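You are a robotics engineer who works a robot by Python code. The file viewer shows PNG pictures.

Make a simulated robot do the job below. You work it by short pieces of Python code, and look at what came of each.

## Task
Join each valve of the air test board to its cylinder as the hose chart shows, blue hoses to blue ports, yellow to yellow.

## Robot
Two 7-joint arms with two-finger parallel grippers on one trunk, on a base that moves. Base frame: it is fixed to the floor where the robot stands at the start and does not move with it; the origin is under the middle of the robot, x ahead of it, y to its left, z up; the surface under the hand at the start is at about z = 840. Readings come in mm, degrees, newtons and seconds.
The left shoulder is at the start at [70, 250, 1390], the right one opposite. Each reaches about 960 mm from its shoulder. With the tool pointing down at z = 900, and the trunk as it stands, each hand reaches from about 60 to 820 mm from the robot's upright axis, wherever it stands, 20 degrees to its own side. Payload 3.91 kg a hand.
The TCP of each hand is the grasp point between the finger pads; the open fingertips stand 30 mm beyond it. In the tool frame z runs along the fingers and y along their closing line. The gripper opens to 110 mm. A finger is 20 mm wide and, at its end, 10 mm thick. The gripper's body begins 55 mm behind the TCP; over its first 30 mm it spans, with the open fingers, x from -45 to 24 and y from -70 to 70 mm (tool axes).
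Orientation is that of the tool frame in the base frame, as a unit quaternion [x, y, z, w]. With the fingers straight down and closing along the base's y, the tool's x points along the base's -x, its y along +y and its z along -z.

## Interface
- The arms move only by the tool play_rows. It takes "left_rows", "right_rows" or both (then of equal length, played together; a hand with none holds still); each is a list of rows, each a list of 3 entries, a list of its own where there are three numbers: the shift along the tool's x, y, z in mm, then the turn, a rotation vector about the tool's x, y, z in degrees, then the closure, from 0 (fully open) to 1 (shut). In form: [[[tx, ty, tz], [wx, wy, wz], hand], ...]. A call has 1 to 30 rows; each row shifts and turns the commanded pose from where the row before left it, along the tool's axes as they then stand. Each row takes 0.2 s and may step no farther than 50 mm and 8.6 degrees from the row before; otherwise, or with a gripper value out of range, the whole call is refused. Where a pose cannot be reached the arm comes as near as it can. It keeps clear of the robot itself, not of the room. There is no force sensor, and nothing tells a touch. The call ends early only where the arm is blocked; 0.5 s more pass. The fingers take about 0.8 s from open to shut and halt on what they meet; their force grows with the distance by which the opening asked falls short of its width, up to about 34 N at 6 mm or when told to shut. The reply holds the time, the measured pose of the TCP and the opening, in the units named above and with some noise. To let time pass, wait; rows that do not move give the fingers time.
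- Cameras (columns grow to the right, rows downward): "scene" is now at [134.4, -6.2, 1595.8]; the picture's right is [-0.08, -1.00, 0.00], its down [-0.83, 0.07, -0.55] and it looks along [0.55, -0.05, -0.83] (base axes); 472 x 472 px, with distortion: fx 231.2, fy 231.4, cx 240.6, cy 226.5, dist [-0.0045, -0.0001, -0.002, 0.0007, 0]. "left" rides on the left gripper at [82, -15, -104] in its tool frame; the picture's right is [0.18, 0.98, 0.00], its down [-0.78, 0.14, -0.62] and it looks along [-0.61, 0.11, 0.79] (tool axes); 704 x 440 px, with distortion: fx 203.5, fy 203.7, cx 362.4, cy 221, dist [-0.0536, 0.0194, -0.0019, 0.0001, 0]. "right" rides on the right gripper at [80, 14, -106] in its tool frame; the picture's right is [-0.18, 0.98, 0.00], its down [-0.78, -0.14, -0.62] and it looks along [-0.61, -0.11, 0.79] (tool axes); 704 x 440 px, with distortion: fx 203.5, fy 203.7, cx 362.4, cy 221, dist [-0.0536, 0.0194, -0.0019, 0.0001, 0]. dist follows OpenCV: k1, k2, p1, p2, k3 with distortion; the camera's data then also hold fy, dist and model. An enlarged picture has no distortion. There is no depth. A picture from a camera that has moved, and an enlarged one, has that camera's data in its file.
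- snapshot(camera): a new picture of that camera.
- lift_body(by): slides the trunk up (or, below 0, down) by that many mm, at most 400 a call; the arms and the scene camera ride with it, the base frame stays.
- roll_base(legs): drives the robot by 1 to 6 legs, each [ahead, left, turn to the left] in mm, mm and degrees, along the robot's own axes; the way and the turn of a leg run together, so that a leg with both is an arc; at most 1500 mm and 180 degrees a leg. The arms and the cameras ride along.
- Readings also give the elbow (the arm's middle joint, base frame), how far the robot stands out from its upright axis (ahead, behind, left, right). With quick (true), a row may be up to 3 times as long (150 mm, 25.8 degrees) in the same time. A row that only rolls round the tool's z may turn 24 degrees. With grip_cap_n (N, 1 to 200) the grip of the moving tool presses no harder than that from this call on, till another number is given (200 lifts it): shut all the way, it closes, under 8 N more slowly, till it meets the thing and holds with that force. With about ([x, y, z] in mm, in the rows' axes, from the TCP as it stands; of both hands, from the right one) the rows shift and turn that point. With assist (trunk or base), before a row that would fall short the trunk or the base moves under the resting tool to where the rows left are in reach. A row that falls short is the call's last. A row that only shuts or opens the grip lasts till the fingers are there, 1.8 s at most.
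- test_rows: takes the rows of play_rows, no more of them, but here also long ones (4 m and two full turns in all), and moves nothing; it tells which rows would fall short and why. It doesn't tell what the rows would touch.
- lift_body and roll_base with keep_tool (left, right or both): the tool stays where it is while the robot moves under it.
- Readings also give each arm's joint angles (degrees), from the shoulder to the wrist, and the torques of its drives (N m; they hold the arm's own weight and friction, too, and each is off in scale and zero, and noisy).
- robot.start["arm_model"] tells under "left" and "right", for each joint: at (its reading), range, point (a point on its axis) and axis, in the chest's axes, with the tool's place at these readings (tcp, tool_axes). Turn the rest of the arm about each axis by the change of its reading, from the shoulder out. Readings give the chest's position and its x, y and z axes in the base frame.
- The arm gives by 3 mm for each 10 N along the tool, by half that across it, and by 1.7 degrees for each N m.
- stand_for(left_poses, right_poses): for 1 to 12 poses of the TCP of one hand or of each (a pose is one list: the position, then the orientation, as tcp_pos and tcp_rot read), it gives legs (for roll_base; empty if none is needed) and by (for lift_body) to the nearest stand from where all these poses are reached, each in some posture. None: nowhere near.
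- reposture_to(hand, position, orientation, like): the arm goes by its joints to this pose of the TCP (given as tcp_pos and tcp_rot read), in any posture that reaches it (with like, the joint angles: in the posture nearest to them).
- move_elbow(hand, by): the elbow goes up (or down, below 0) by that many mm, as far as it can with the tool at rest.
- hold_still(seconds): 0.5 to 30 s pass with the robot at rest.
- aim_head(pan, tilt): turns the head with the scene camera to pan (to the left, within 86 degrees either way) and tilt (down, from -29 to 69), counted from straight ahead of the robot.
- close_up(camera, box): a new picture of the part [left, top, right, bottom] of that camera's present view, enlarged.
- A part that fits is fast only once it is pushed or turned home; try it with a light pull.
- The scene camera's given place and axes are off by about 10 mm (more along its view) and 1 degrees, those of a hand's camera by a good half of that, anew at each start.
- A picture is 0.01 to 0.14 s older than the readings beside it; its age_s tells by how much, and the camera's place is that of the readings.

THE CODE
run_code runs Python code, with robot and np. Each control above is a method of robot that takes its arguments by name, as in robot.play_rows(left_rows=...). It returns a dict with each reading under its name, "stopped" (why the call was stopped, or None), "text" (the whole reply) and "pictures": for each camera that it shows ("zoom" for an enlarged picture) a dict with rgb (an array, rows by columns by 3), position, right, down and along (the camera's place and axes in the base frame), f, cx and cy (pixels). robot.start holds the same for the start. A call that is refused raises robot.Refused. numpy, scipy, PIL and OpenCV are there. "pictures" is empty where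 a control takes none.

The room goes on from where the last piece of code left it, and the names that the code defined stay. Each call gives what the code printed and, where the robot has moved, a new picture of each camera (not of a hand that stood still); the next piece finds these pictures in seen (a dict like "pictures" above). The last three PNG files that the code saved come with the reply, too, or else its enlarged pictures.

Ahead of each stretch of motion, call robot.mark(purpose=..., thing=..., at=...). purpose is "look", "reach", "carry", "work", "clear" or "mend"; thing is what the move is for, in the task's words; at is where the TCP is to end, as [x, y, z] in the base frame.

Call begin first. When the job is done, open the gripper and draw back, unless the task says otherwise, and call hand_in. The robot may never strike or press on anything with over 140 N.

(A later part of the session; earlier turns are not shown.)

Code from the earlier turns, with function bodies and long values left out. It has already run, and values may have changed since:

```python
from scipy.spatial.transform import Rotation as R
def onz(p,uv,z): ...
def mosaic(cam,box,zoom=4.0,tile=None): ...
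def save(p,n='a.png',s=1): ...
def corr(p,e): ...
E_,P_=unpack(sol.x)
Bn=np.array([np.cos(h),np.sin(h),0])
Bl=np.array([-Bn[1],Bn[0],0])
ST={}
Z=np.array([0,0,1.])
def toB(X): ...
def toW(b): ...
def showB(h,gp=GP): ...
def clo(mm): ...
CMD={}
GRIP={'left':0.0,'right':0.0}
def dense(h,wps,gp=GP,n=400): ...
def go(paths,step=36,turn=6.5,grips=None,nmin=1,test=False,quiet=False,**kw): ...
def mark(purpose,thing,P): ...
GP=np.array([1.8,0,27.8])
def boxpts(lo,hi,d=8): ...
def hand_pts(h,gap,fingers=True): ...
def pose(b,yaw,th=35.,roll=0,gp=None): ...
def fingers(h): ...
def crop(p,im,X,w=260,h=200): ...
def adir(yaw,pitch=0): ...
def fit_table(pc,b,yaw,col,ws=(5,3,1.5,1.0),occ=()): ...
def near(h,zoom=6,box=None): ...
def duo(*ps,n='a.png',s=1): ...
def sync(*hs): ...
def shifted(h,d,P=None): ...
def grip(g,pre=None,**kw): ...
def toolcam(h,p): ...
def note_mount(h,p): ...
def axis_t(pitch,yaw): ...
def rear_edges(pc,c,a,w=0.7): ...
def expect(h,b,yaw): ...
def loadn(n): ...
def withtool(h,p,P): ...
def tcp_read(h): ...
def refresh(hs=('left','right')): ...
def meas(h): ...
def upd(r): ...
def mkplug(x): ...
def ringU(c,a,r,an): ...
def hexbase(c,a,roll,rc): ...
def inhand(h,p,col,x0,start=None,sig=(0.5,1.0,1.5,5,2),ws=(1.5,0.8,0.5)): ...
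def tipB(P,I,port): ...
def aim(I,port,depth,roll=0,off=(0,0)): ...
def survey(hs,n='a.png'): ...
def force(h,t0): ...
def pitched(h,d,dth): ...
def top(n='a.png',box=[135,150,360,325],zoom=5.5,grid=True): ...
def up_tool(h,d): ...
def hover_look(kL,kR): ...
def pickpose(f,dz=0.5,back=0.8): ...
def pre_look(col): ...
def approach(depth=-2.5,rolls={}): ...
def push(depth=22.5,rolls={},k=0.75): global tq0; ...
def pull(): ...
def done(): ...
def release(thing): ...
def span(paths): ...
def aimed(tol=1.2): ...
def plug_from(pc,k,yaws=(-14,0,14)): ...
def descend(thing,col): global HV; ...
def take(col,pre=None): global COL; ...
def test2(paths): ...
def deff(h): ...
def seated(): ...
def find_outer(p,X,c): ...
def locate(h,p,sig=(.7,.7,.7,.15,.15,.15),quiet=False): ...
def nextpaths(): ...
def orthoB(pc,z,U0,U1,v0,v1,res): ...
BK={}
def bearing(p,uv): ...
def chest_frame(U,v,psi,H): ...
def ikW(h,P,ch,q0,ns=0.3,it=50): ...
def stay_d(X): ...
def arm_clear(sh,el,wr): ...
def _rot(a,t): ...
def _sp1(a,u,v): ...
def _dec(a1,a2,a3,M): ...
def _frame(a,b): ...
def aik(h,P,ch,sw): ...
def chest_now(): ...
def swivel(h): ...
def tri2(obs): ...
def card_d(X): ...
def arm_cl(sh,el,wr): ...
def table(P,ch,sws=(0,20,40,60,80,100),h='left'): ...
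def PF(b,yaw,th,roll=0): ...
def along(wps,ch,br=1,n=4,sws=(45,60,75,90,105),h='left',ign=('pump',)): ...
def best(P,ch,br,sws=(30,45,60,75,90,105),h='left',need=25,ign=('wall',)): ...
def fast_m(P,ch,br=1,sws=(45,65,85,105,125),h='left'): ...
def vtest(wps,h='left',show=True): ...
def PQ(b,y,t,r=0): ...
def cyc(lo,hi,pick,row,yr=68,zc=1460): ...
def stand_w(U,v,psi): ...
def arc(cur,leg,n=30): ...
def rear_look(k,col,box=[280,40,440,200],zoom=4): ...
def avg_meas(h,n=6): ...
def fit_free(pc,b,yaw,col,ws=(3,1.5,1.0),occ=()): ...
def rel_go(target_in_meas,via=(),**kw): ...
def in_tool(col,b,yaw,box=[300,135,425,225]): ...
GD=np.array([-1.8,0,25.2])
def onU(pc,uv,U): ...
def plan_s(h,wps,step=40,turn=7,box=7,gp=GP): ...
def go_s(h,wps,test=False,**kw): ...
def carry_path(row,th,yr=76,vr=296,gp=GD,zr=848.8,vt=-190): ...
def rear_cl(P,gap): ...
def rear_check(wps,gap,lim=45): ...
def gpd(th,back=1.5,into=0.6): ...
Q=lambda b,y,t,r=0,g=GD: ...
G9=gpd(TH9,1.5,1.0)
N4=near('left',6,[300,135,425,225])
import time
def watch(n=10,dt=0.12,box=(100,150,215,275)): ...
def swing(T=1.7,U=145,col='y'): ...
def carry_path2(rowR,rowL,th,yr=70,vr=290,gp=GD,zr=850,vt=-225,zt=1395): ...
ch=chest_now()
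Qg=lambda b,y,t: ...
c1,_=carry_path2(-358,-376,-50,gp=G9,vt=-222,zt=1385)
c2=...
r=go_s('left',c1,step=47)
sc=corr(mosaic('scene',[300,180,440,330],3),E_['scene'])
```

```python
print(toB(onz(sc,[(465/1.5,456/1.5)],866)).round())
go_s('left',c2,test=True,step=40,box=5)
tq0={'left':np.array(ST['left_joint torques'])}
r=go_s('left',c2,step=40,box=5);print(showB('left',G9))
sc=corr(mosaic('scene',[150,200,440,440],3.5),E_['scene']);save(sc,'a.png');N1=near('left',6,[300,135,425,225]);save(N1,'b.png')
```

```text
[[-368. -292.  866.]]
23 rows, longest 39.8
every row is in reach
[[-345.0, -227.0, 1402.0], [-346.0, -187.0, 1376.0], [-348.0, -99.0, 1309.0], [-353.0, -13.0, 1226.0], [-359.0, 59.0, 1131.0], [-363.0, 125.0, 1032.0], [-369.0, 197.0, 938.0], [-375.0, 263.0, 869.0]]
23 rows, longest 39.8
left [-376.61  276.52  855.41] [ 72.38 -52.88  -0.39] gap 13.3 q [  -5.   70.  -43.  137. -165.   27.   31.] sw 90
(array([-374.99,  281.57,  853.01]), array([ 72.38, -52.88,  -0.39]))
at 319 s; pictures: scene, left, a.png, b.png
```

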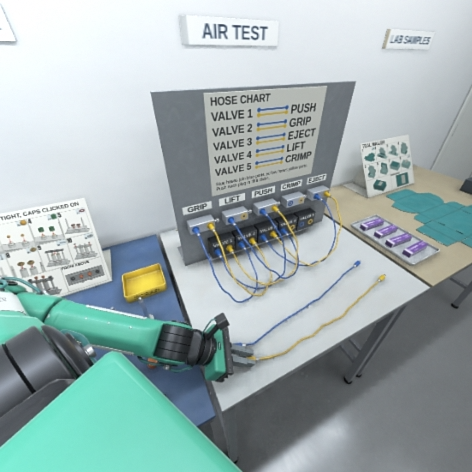

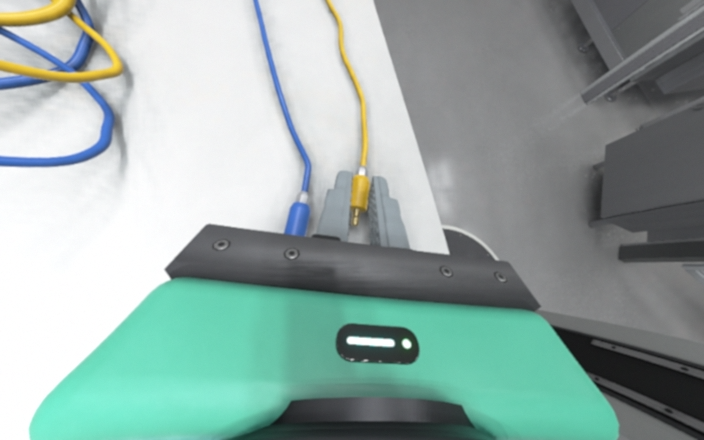

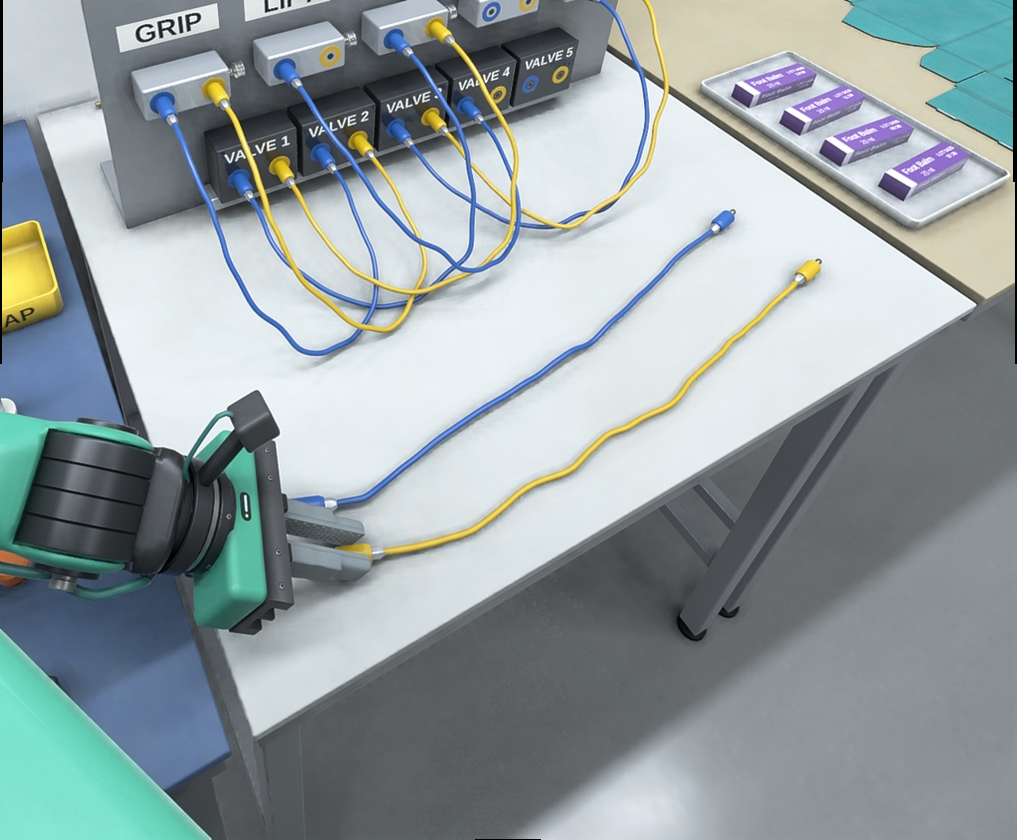

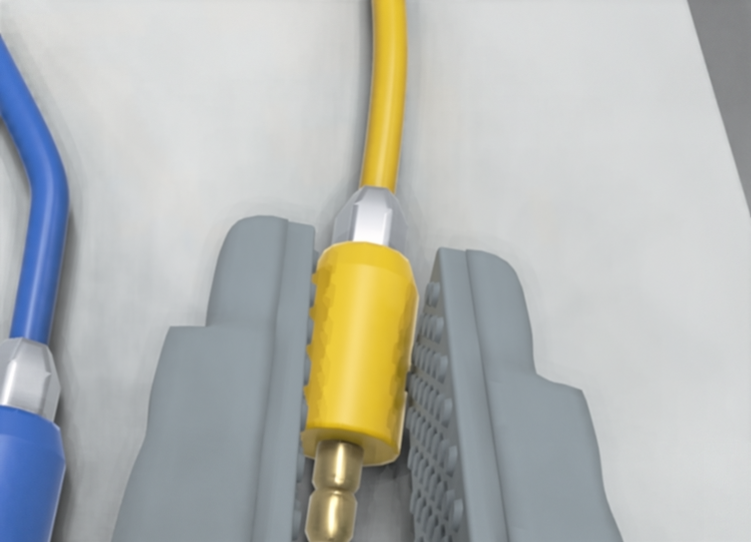

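```python
print(toB(ST['left_elbow']),toB(ST['chest position']))
def hand_pts2(gap):
    g=gap/2;L=[hand_pts('left',gap,False)]
    for s in(1,-1):
        for z0,z1,t in((10,30,10),(-15,10,14),(-35,-15,17),(-55,-35,20)):
            a,b=sorted((s*g,s*(g+t)));L.append(boxpts([-10,a,z0],[10,b,z1],4))
    return np.vstack(L)
def ext(P,gap):
    H_=hand_pts2(gap);X=toB(P[0]+H_@P[1].T);fin=H_[:,2]>-55
    return dict(fingerU=X[fin,0].max().round(1),bodyU=X[~fin,0].max().round(1),zmin=X[:,2].min().round(1))
b10=np.array([277.3,291.2,848.2]);zt=841
def sweep_poses(b,th=-31,al=10,ro=6,g=68,clr=1.0,back=4,zt=841):
    cf=np.array([-10,-g/2,30.]);P1=pose(np.array([b[0]+7.2+clr,b[1]+back+3,zt+(g+10)*np.sin(np.radians(ro))]),90+al,th,-ro,cf)
    c=toB(P1[0]+P1[1]@gpd(th,back,0.8))
    return P1,c
for th,al,ro,g in((-31,10,6,68),(-31,10,6,74),(-31,12,5.5,74),(-35,12,6,70)):
    P1,c=sweep_poses(b10,th,al,ro,g);print(th,al,ro,g,ext(P1,g),c.round(1),ext(pose(np.array([240,290,848.2]),90+al,th,0,gpd(th,4,.8)),27),best(P1,ch,1))
```

```text
[-151.21  760.96 1088.8 ] [-726.95  517.61 1238.8 ]
-31 10 6 68 {'fingerU': np.float64(297.6), 'bodyU': np.float64(297.2), 'zmin': np.float64(841.0)} [252.1 288.2 853.6] {'fingerU': np.float64(269.5), 'bodyU': np.float64(293.9), 'zmin': np.float64(840.2)} (35, 60, [77, 60, -112, 37, -39, 43, -65], 70)
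-31 10 6 74 {'fingerU': np.float64(297.6), 'bodyU': np.float64(294.2), 'zmin': np.float64(841.0)} [249.1 287.7 853.9] {'fingerU': np.float64(269.5), 'bodyU': np.float64(293.9), 'zmin': np.float64(840.2)} (34, 90, [58, 61, -67, 39, -73, 50, -56], 54)
-31 12 5.5 74 {'fingerU': np.float64(298.0), 'bodyU': np.float64(294.4), 'zmin': np.float64(841.0)} [249.6 286.5 853.5] {'fingerU': np.float64(268.5), 'bodyU': np.float64(292.9), 'zmin': np.float64(840.2)} (34, 90, [58, 61, -67, 39, -74, 50, -53], 54)
-35 12 6 70 {'fingerU': np.float64(297.5), 'bodyU': np.float64(294.4), 'zmin': np.float64(841.0)} [251.5 286.9 853.7] {'fingerU': np.float64(267.6), 'bodyU': np.float64(291.6), 'zmin': np.float64(840.2)} (33, 60, [76, 62, -111, 40, -35, 38, -66], 78)
at 319 s; pictures: none, as the robot has not moved
```

```python
TH10=-31;P1,c=sweep_poses(b10,TH10,10,6,72);Ph=(P1[0]+np.array([-9,8,28])@np.array([Bn,Bl,Z]),P1[1])
w10=[Qg([-362,288,888],68,-46),Q([-240,350,990],70,-32),Q([-50,415,1060],74,-30),Q([130,405,1040],88,-31),Q([222,338,945],100,TH10,-5),Ph]
Pd=Qg([-375,283,850.0],69,-52)
rear_check(w10,72);r=vtest([(P,chest_now()) for P in [Pd]+w10+[P1]])
if r['text'].startswith('every'):
    mark('clear','yellow hose',w10[0]);r=go({'left':[Pd]},step=10);r=grip({'left':clo(27)})
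    mark('reach','last yellow hose behind the board',P1);r=go({'left':w10},step=38,grips={'left':lambda k:clo(27+45*np.clip((k-1.5)/2.5,0,1))})
    print(swivel('left'),toB(ST['left_elbow']))
    BK['Y10']=(b10,90.);L2,f2=rear_look('Y10','y',box=[240,80,440,230]);print(fit_free(L2,f2[0],f2[1],'y'))
    save(mosaic('scene',[60,150,420,400],2.8),'b.png')
```

```text
{'wall': (10.7, 1.0), 'stay': (40.3, 1.0), 'board': (31.5, 0.59), 'foot': (40.7, 1.0), 'table': (0.5, 0.0)}
every row is in reach
left 1 rows [-376.82  278.9   854.66] [ 69.31 -52.74  -0.02] lag [0.1  0.88 2.34] gap 13.3 q [  -2.   71.  -45.  136. -158.   25.   24.]
left [-377.1   276.1   851.69] [ 69.35 -52.28  -0.11] gap 27.8 None
left 24 rows [242.58 292.48 882.18] [100.3  -31.12  -6.14] lag [0.59 1.49 0.45] gap 71.6 q [ 44.  62. -36.  48. -93.  58. -49.]
107.98685308222295 [ -98.06  617.36 1108.6 ]
Y10 [276.8 290.6 848.2] 90.0 78 0.07
[276.66 290.64 848.97  89.97]
at 327 s; pictures: scene, left, a.png, b.png
```

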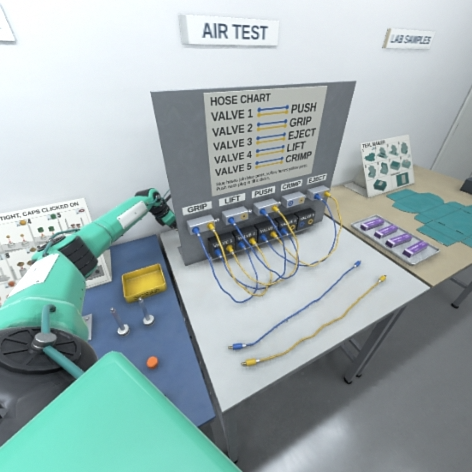

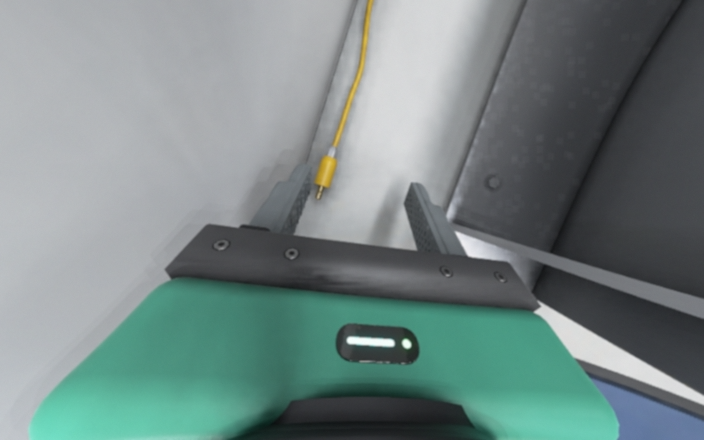

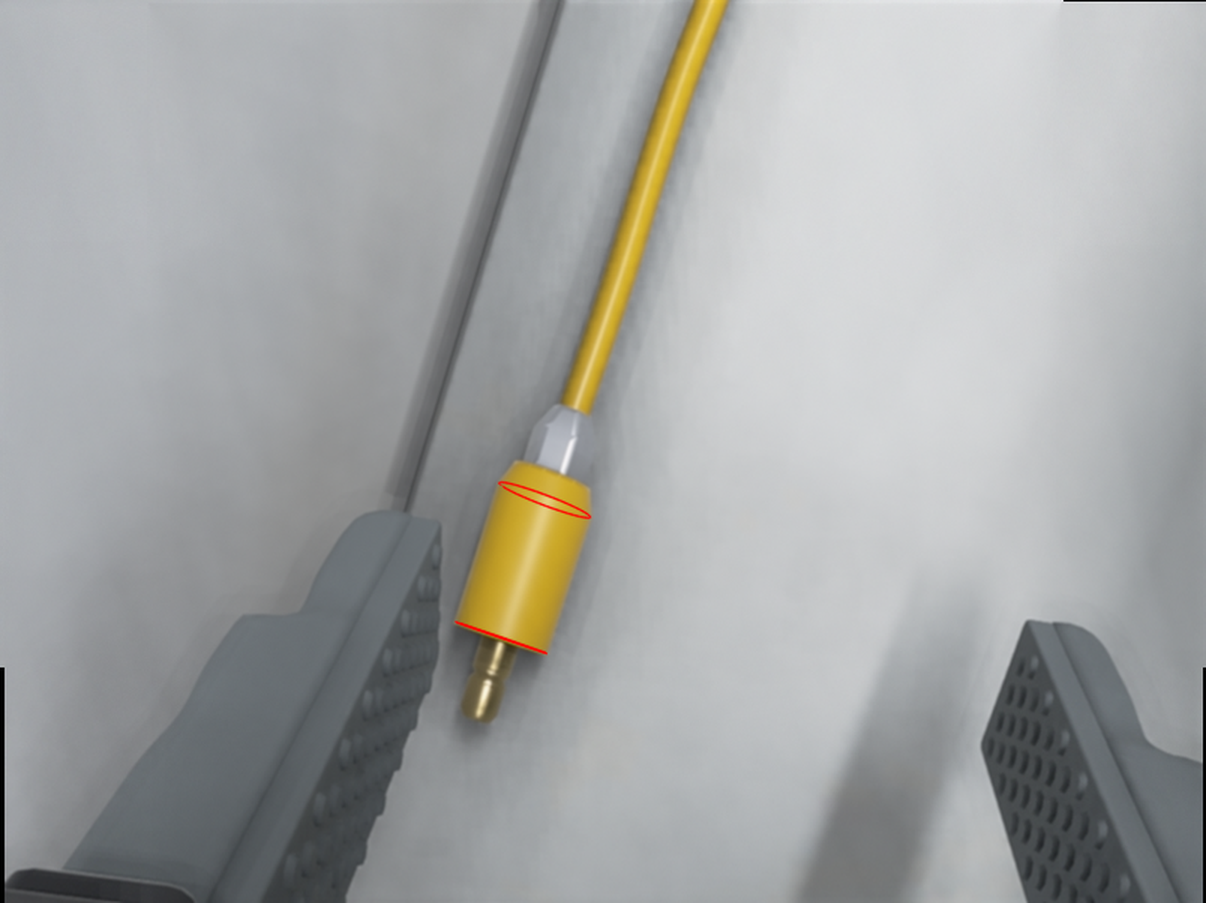

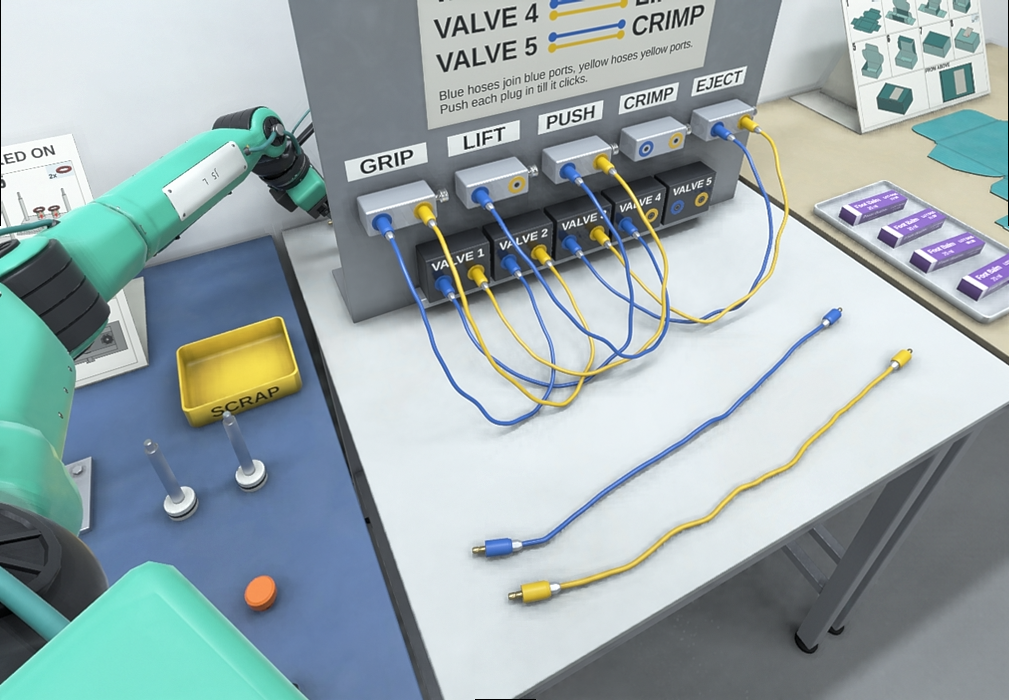

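```python
print('table edge',toB(onz(L2,np.array([(560,2),(408,508)])/1.5,841.4)).round(1))
bb=f2[0].copy();P1,c=sweep_poses(bb,TH10,10,6,ST['left_finger_gap'],clr=1.0,zt=841.4);print(ext(P1,71.6))
tq0={'left':np.array(ST['left_joint torques'])}
Pv=(P1[0]+np.array([-0.3,2,12])@np.array([Bn,Bl,Z]),P1[1])
r=rel_go(P1,via=[Pv],step=8);print(force('left',tq0['left']).round(1),ext(meas('left'),71.6))
N1,f,x=in_tool('y',f2[0],f2[1],box=[255,135,375,235]);save(N1,'a.png',1.5)
```

```text
table edge [[298.6 209.9 841.4]
 [298.3 288.7 841.4]]
{'fingerU': np.float64(297.1), 'bodyU': np.float64(294.9), 'zmin': np.float64(841.4)}
left 6 rows [250.96 282.91 852.17] [ 99.78 -31.11  -5.93] lag [ 0.27  0.45 -1.93] gap 71.6 q [ 47.  58. -37.  40. -94.  58. -54.]
[ 0.1 -0.8 -0.2] {'fingerU': np.float64(297.4), 'bodyU': np.float64(295.4), 'zmin': np.float64(839.5)}
table fit [276.8 291.2 848.2] 89.9 tool [ -4.9 -26.3  31.6] | free [276.6 291.2 849.3  89.9] tool [ -4.3 -26.3  30.7]
at 328 s; pictures: scene, left, a.png
```

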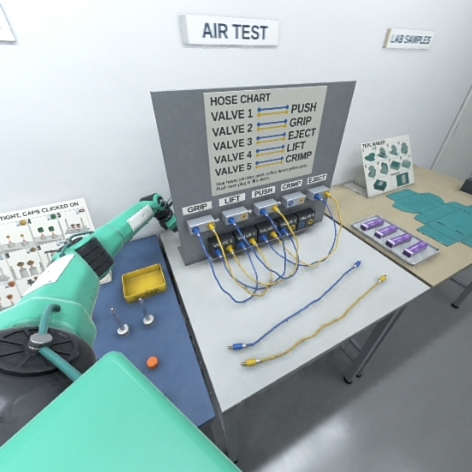

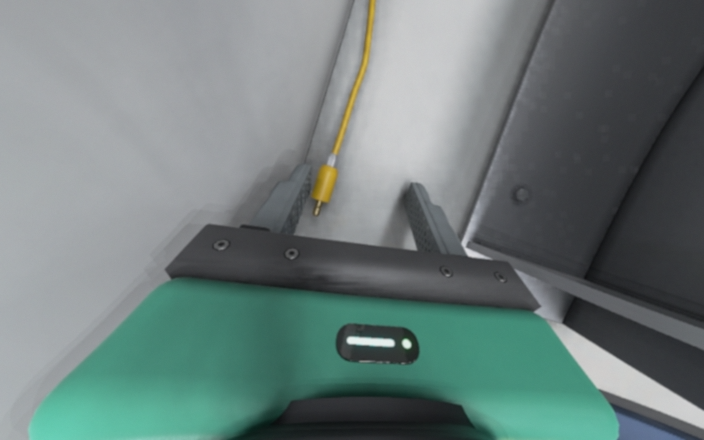

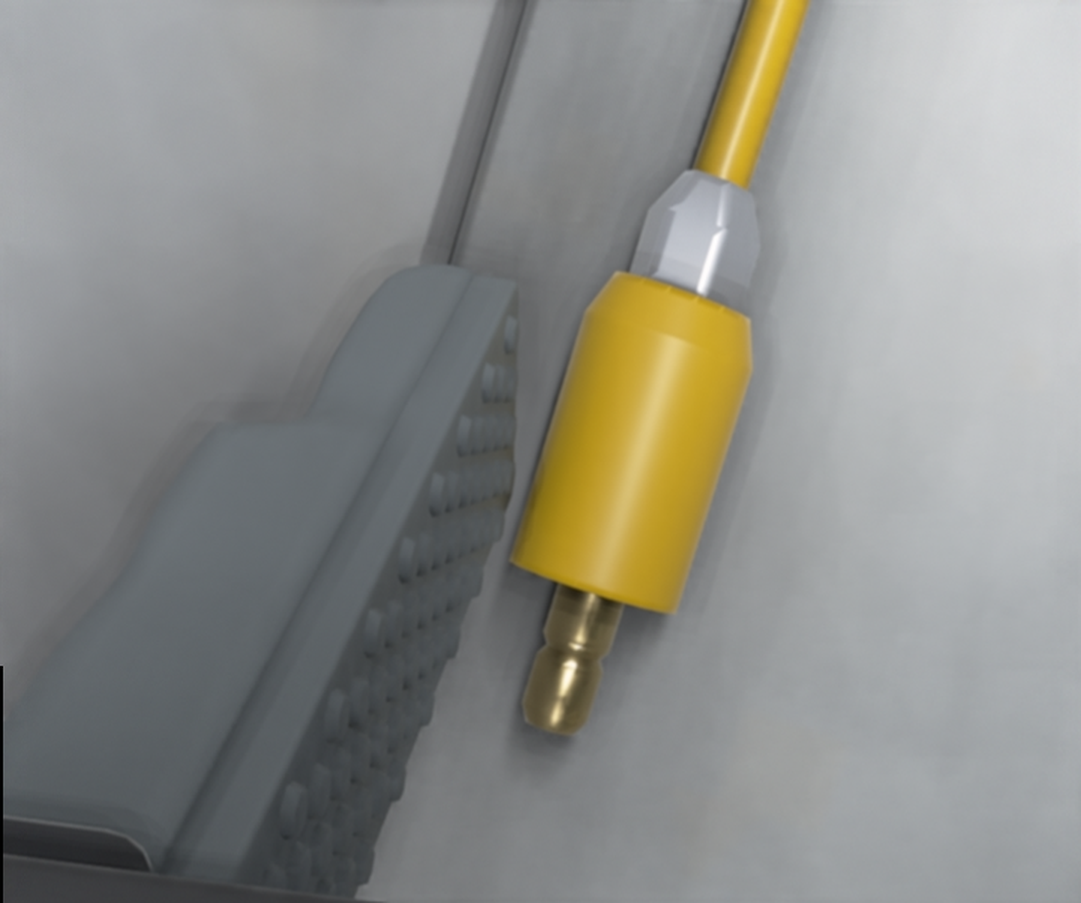

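```python
p0,R0=CMD['left'];c0=toB(p0+R0@np.array([-10,0,30.]));print(c0)
wp=[];n=4
for t in np.arange(1,n+1)/n:
    g=71.6+(27-71.6)*t;ro=6*(1-t);wp.append(pose(np.array([c0[0]-13*min(1,t*1.3),c0[1]-1.5*t,841.4+(g/2+10)*np.sin(np.radians(ro))+0.2]),100,TH10,-ro,np.array([-10,0,30.])))
    print(ext(wp[-1],g))
mark('reach','last yellow hose behind the board',wp[-1])
r=go({'left':wp},step=4,turn=1.4,grips={'left':lambda k:clo(71.6+(27-71.6)*k/n)});print(force('left',tq0['left']).round(1))
N1=near('left',6,[300,135,425,225]);save(N1,'a.png',1.5)
```

```text
[249.95 291.44 846.19]
{'fingerU': np.float64(288.2), 'bodyU': np.float64(293.1), 'zmin': np.float64(841.6)}
{'fingerU': np.float64(279.3), 'bodyU': np.float64(291.3), 'zmin': np.float64(841.6)}
{'fingerU': np.float64(271.2), 'bodyU': np.float64(289.5), 'zmin': np.float64(841.6)}
{'fingerU': np.float64(267.1), 'bodyU': np.float64(291.5), 'zmin': np.float64(841.6)}
left 6 rows [237.26 282.93 847.04] [ 99.87 -30.91   0.01] lag [-1.25  1.83 -2.52] gap 26.7 q [ 48.  56. -36.  37. -91.  63. -55.]
[-0.8 -0.7 -0.1]
at 329 s; pictures: scene, left, a.png
```

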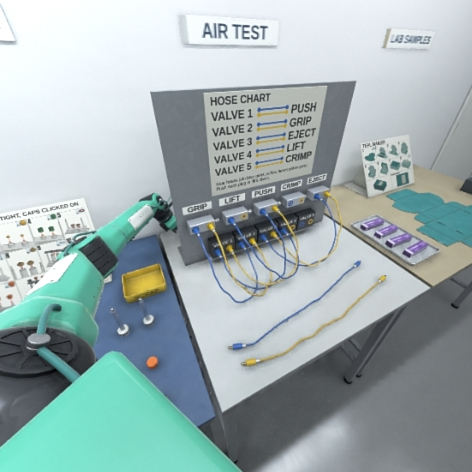

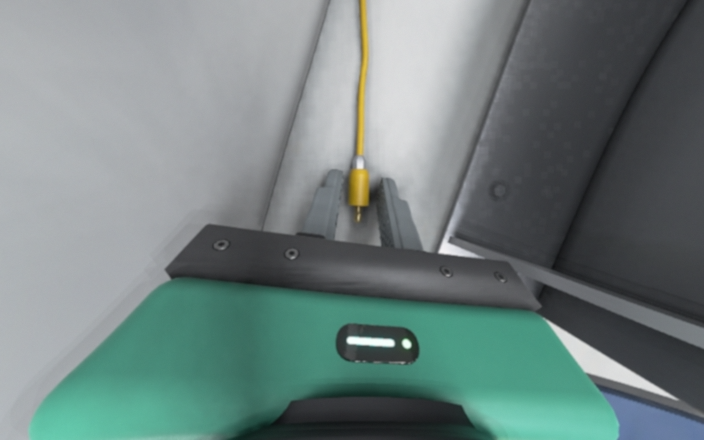

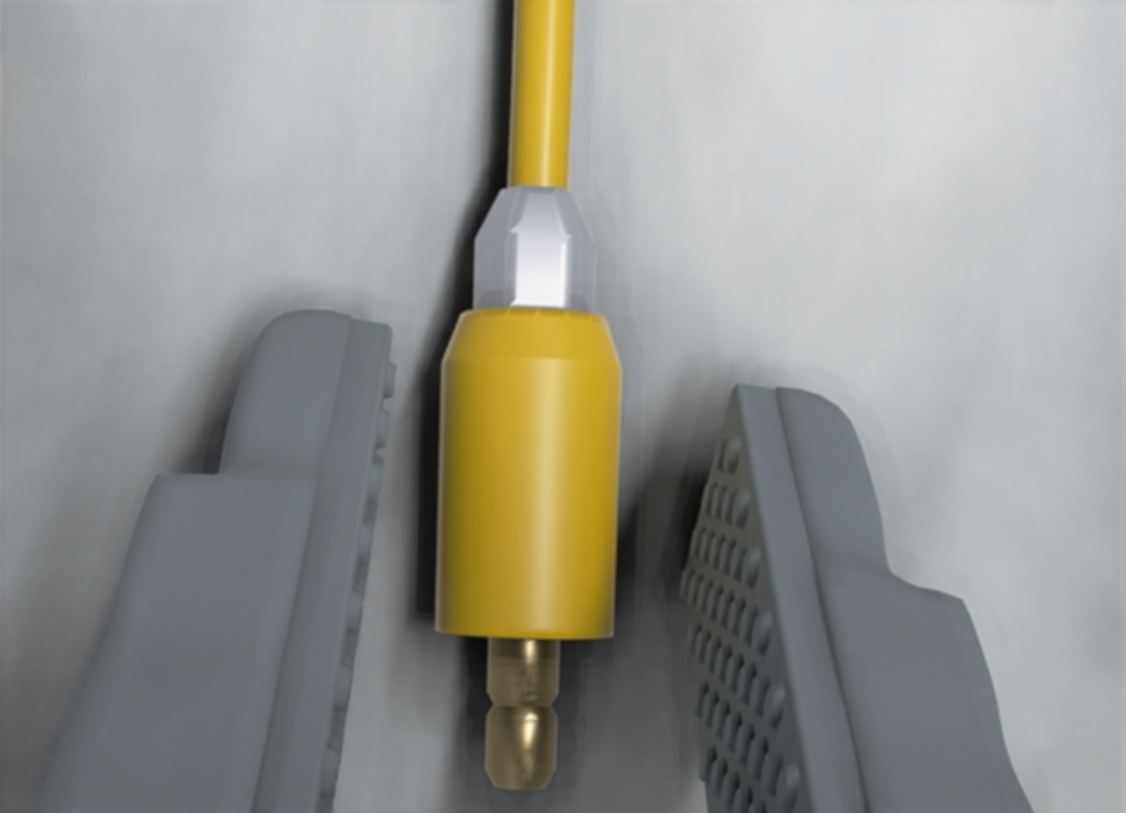

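```python
N1,f,x=in_tool('y',toB(meas('left')[0]+meas('left')[1]@GD)*[1,1,0]+[0,0,848.2],105)
p,Rt=meas('left');tp=Rt.T@(toW(x[:3])-p)
if tp[2]<27.2:
    r=grip({'left':1.0});N2=near('left',6,[300,135,425,225]);G10=np.array([tp[0],0,tp[2]])
    mark('carry','last yellow hose out from behind the board',Q([150,462,1455],82,-52))
    w=[Q([234,305,890],100,TH10),Q([218,358,990],96,-33)];rear_check(w,14)
    r=go({'left':w},step=26);N3=near('left',6,[300,135,425,225]);duo(N2,N3,n='b.png')
    sc=corr(mosaic('scene',[180,220,440,420],4),E_['scene']);save(orthoB(sc,843,-460,-100,-420,420,0.6),'a.png')
```

```text
table fit [237.6 286.2 848.2] 107.0 tool [-0.3 -0.9 25.2] | free [237.5 286.2 846.8 106.9] tool [-1.1 -0.8 26.3]
left [238.64 281.28 849.03] [ 99.87 -30.81  -0.05] gap 13.6 None
{'wall': (9.5, 0.0), 'stay': (39.3, 0.0), 'table': (0.6, 0.0)}
left 8 rows [216.31 353.7  987.6 ] [ 95.94 -33.     0.02] lag [-2.15  0.11 -2.18] gap 13.6 q [ 40.  75. -32.  59. -80.  70. -49.]
at 332 s; pictures: scene, left, b.png, a.png
```

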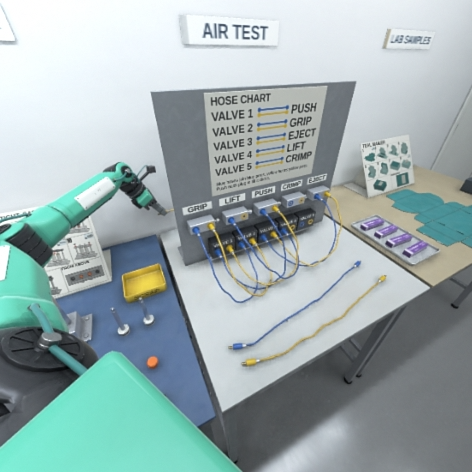

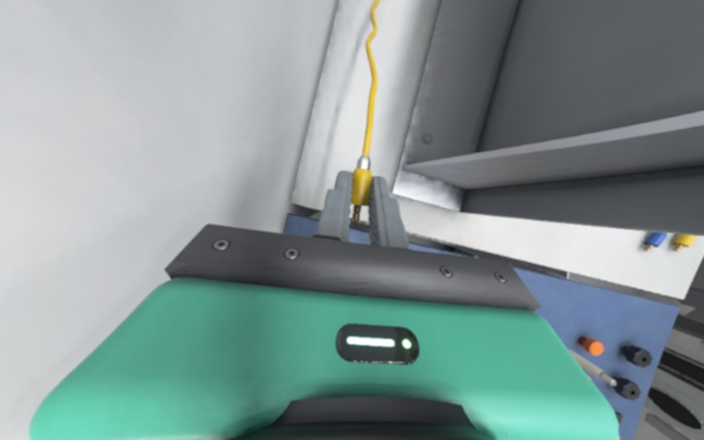

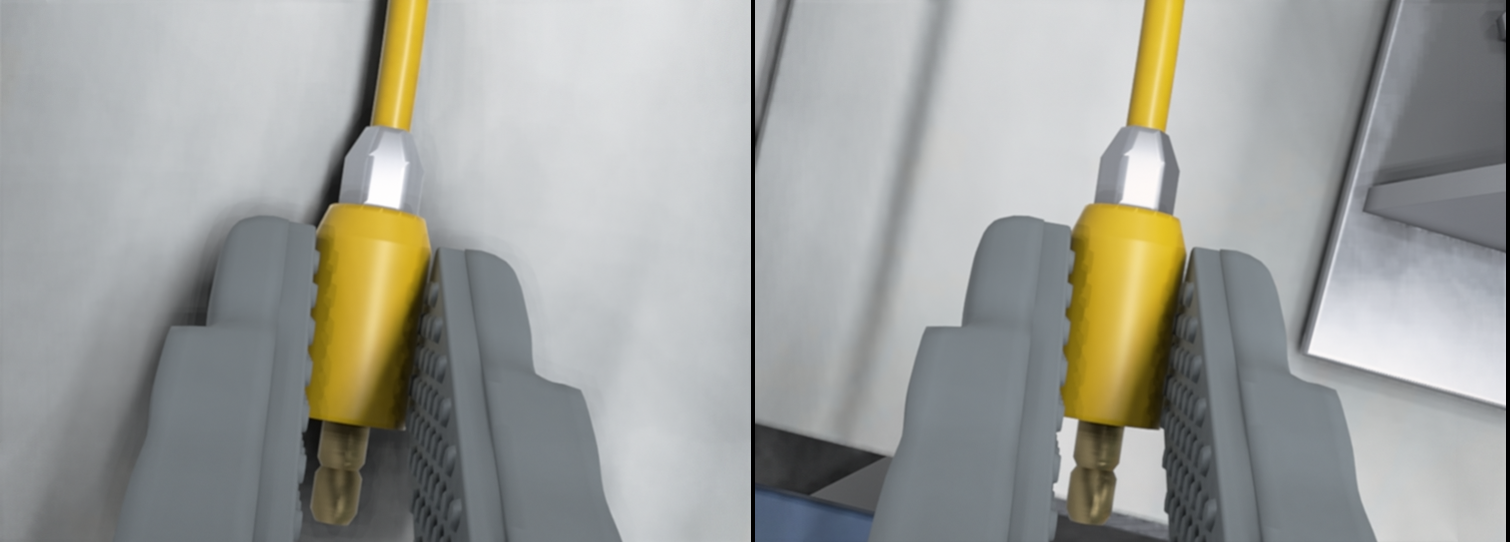

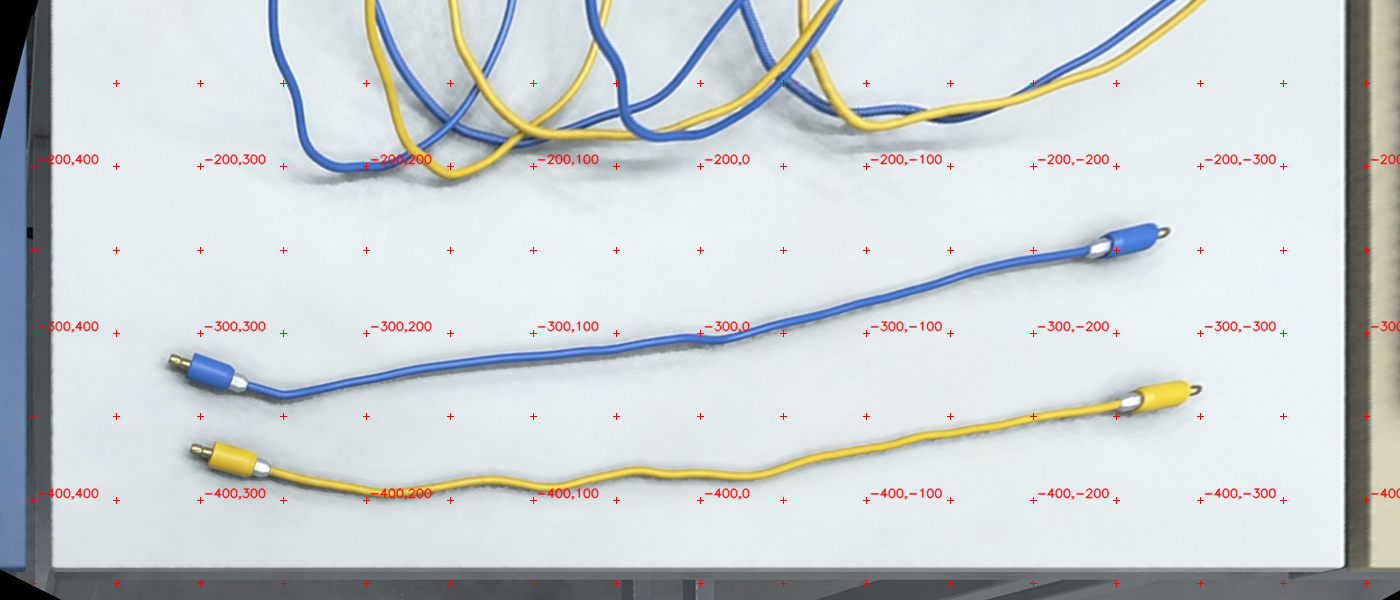

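```python
def go_prof(h,wps,stepf,box=4,test=False,gp=GP):
    Pp,Ri,k=dense(h,wps);X=Pp+Ri@gp;st=np.array([stepf(x) for x in toB(X)])
    c=np.maximum(np.linalg.norm(np.diff(X,axis=0),axis=1)/st[1:],np.degrees((R.from_matrix(Ri[:-1]).inv()*R.from_matrix(Ri[1:])).magnitude())/7)+1e-9;c=np.r_[0,np.cumsum(c)]
    N=int(np.ceil(c[-1]));idx=np.interp(np.linspace(0,c[-1],N+1),c,np.arange(len(c)))
    ref=R.from_matrix(Ri[len(Ri)//2]);Y=np.c_[X,(ref.inv()*R.from_matrix(Ri)).as_rotvec()]
    Y=np.array([np.interp(idx,np.arange(len(c)),Y[:,j]) for j in range(6)]).T
    Y=np.vstack([np.repeat(Y[:1],box-1,0),Y,np.repeat(Y[-1:],box-1,0)]);Y=np.array([np.convolve(Y[:,j],np.ones(box)/box,'valid') for j in range(6)]).T
    Rs=(ref*R.from_rotvec(Y[:,3:])).as_matrix();Ps=Y[:,:3]-Rs@gp
    rows=[[(Rs[i].T@(Ps[i+1]-Ps[i])).tolist(),np.degrees(R.from_matrix(Rs[i].T@Rs[i+1]).as_rotvec()).tolist(),float(GRIP[h])] for i in range(len(Ps)-1)]
    print(len(rows),toB(Y[:,:3])[:,2].round().tolist());t=robot.test_rows(**{h+'_rows':rows[:30]})['text'];print(t)
    if test or len(rows)>30 or not t.startswith('every'): return
    r=upd(robot.play_rows(**{h+'_rows':rows}));CMD[h]=(Ps[-1],Rs[-1]);print(r['stopped'],*showB(h),'gap',ST[h+'_finger_gap'],'q',np.round(ST[h+'_joint angles']));return r
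w=[Q([205,415,1110],91,-41),Q([180,458,1280],85,-49),Q([170,462,1370],83,-51),Q([152,466,1448],82,-51)]
r=go_prof('left',w,lambda x:np.interp(x[2],[1200,1290,1335,1375,1400],[38,16,7,7,24]))
watch()
```

```text
27 [990.0, 998.0, 1014.0, 1039.0, 1073.0, 1107.0, 1142.0, 1177.0, 1209.0, 1238.0, 1262.0, 1282.0, 1298.0, 1310.0, 1321.0, 1330.0, 1337.0, 1344.0, 1351.0, 1358.0, 1365.0, 1372.0, 1383.0, 1397.0, 1416.0, 1432.0, 1443.0, 1449.0]
every row is in reach
None [ 152.49  460.97 1447.75] [ 81.95 -51.26   0.33] gap 13.6 q [128.  72. -63.  40. -82. 115. -51.]
at 340 s; pictures: scene, left, a.png
```

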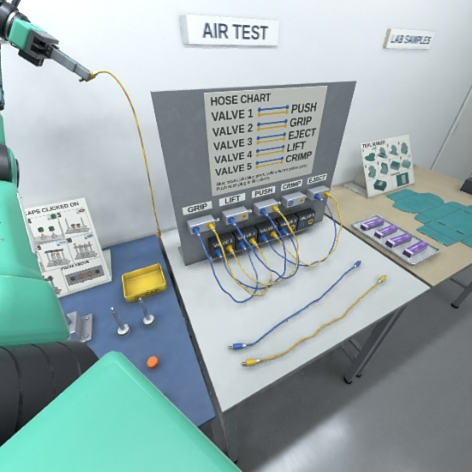

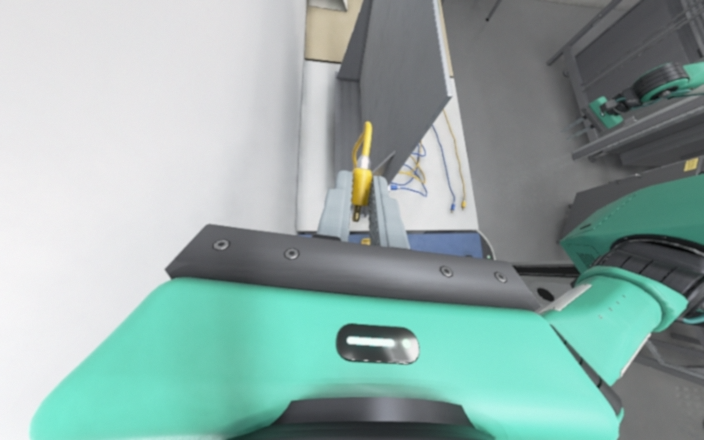

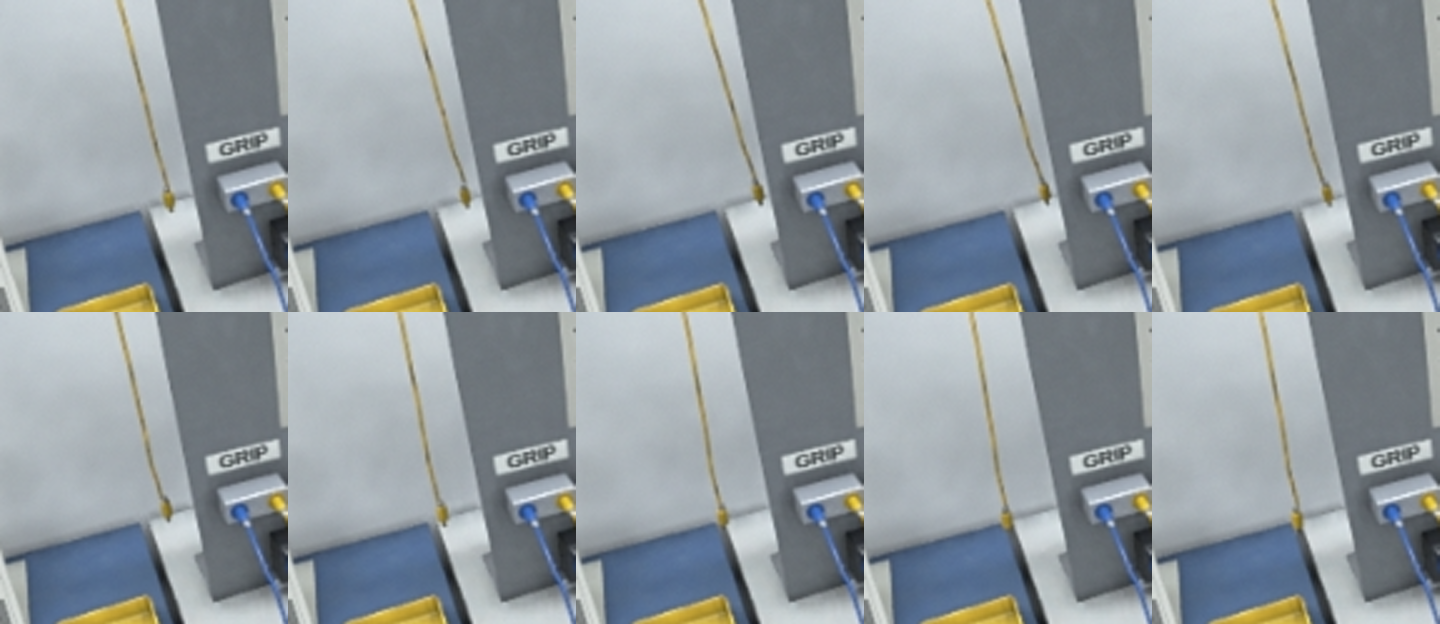

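```python
Qg=lambda b,y,t:pose(np.array(b,float),y,t,0,G10)
c1=[Qg([65,482,1442],74,-54),Qg([-90,476,1436],63,-55),Qg([-212,428,1430],54,-55),Qg([-268,300,1422],50,-51),Qg([-278,70,1408],62,-49),Qg([-296,-180,1384],78,-51)]
c2=[Qg([-296,-100,1325],78,-49),Qg([-293,25,1215],78,-45),Qg([-286,135,1070],77,-39),Qg([-277,238,925],76,-33),Qg([-270,302,868],75,TH10),Qg([-268,313,848.6],75,TH10)]
ch=chest_now();r=vtest([(P,ch) for P in c1+c2]);rows,Ps,Rs=plan_s('left',c1,step=47);t=robot.test_rows(left_rows=rows[:30])['text'];print(len(rows),t)
if t.startswith('every') and r['text'].startswith('every'):
    mark('carry','last yellow hose to the front of the table',c2[-1]);r=go_s('left',c1,step=47)
    sc=corr(mosaic('scene',[300,180,440,330],3),E_['scene']);save(sc,'a.png',1.5)
```

```text
every row is in reach
28 every row is in reach
28 rows, longest 45.3
left [-296.48 -182.02 1386.1 ] [ 77.87 -51.18   0.04] gap 13.6 q [112.  20. -84.  59. -80.  61.   2.] sw 92
at 350 s; pictures: scene, left, a.png
```

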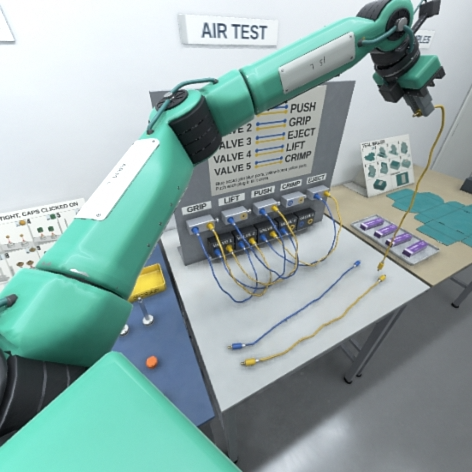

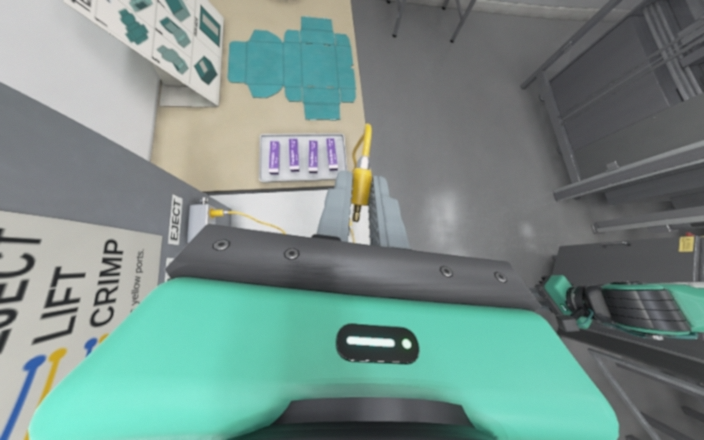

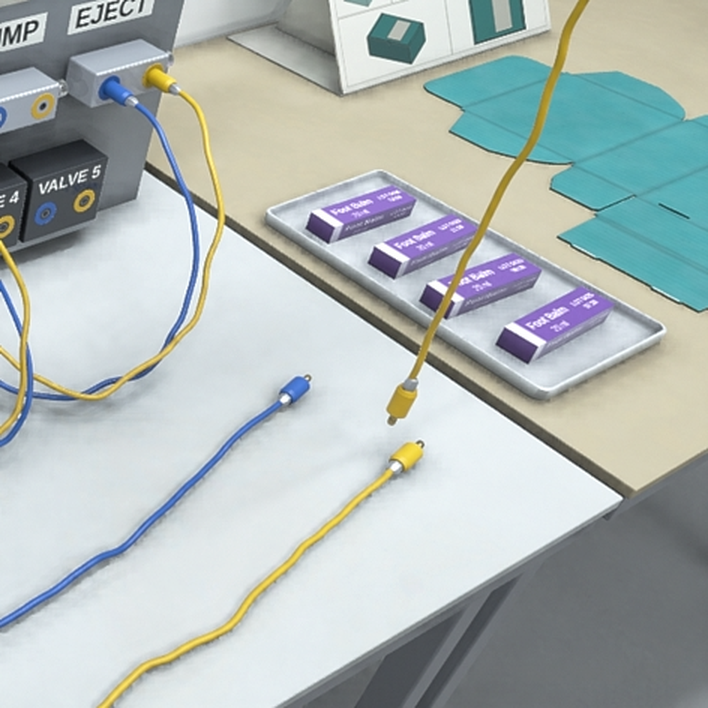

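```python
print(toB(onz(sc,[(390/1.5,424/1.5)],872)).round())
go_s('left',c2,test=True,step=40,box=5)
r=go_s('left',c2,step=40,box=5);print(showB('left',G10))
sc=corr(mosaic('scene',[150,200,440,440],3.5),E_['scene']);save(sc,'a.png');N1=near('left',6,[300,135,425,225]);save(N1,'b.png')
```

```text
[[-323. -261.  872.]]
23 rows, longest 38.3
every row is in reach
[[-297.0, -183.0, 1385.0], [-297.0, -145.0, 1358.0], [-296.0, -60.0, 1291.0], [-293.0, 23.0, 1211.0], [-289.0, 96.0, 1120.0], [-284.0, 163.0, 1025.0], [-278.0, 233.0, 934.0], [-271.0, 295.0, 866.0]]
23 rows, longest 38.3
left [-268.92  312.97  849.82] [ 75.12 -31.25  -0.04] gap 13.6 q [  72.   83. -113.  132. -134.   33.   22.] sw 70
(array([-268.1 ,  316.07,  849.6 ]), array([ 75.12, -31.25,  -0.04]))
at 356 s; pictures: scene, left, a.png, b.png
```

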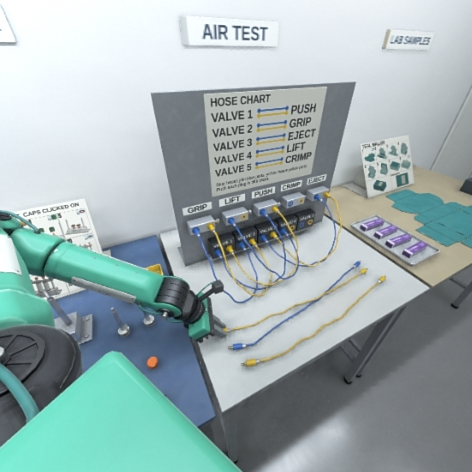

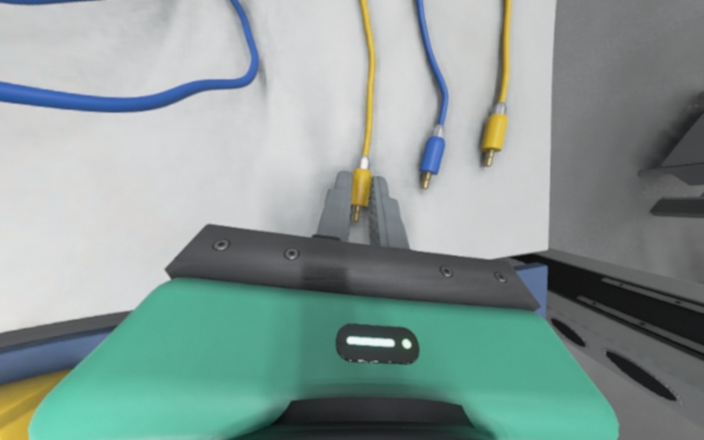

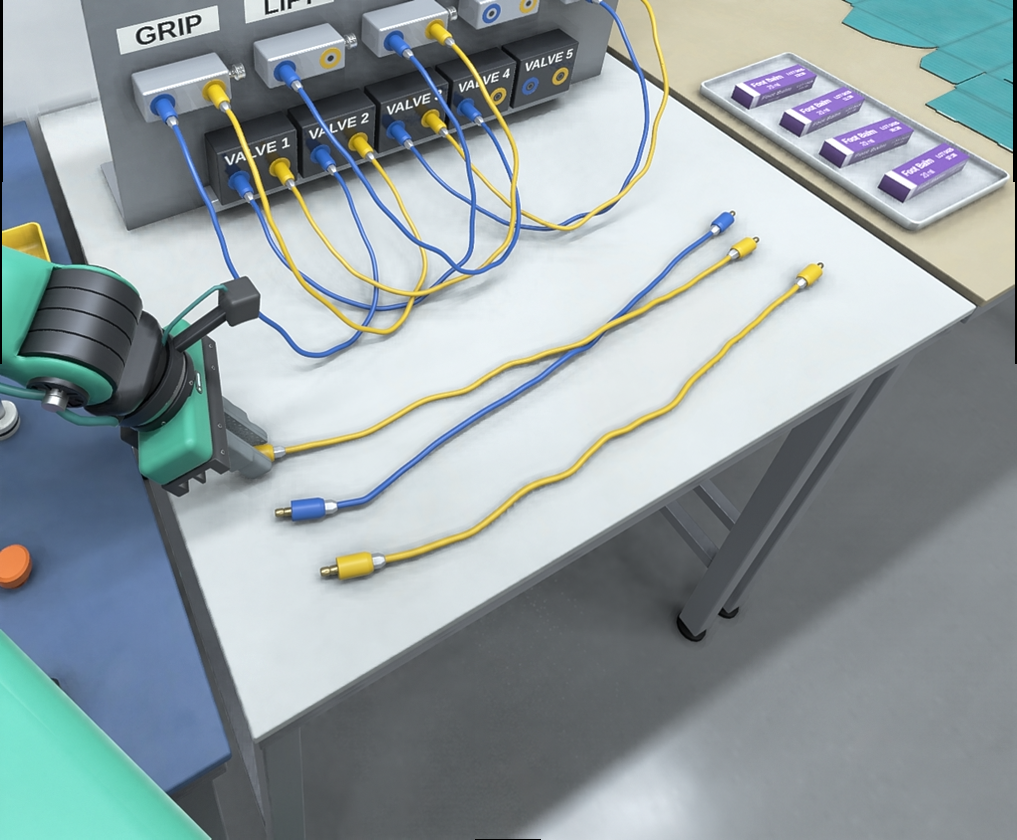

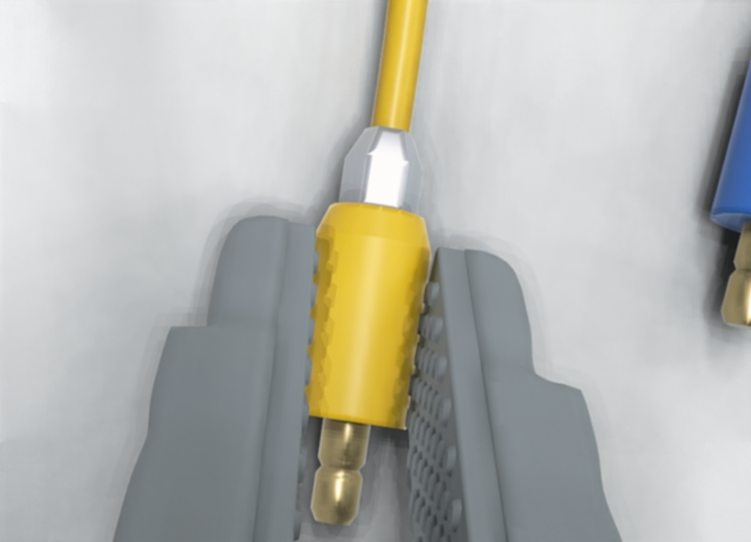

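```python
SV=corr(mosaic('scene',[180,190,365,315],6),E_['scene']);save(SV,'a.png')
SVF=corr(mosaic('scene',[210,250,400,375],6),E_['scene'])
def PI(port,roll,th=35,d=-15): return pose(toB(P_[port])+[d,0,0],0,th,roll)
for v0,psi in((40,0),(0,0),(-50,0),(-20,-8)):
    c=chest_frame(-740,v0,psi,1390);ig=('wall','cyl','pump','board','stay','card')
    f=lambda h,P:best(P,c,1,sws=(45,60,75,90,105),h=h,ign=('wall','cyl','pump','board','stay'))[0]
    print(v0,psi,'R',[f('right',PI('V4y',0)),f('right',PI('V5b',-15)),f('right',PI('V5y',-30)),f('right',PI('V5y',-45)),f('right',pose(np.array([-338,-277,848]),-80))],
          'L',[f('left',PI('LIFTy',0)),f('left',PI('CRIMPb',0)),f('left',PI('CRIMPy',0)),f('left',pose(np.array([-375,280,848]),72))],
          [best(PI(k,0),c,1,sws=(70,),ign=('wall','cyl','pump','board','stay'))[2] for k in('LIFTy','CRIMPy')])
```

```text
40 0 R [21, 19, 20, 19, 24] L [32, 18, 10, 17] [[88, 19, -116, 86, -130, 55, -92], [84, -16, -116, 51, -117, 58, -96]]
0 0 R [22, 20, 19, 18, 24] L [32, 24, 16, 20] [[89, 24, -117, 88, -131, 54, -94], [85, -10, -116, 60, -120, 59, -93]]
-50 0 R [23, 22, 18, 17, 21] L [31, 29, 24, 16] [[89, 30, -117, 91, -131, 51, -97], [86, -3, -116, 68, -123, 59, -91]]
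-20 -8 R [27, 24, 18, 17, 21] L [28, 34, 28, 17] [[89, 38, -118, 97, -134, 55, -91], [87, 4, -116, 73, -124, 62, -86]]
at 356 s; pictures: a.png
```

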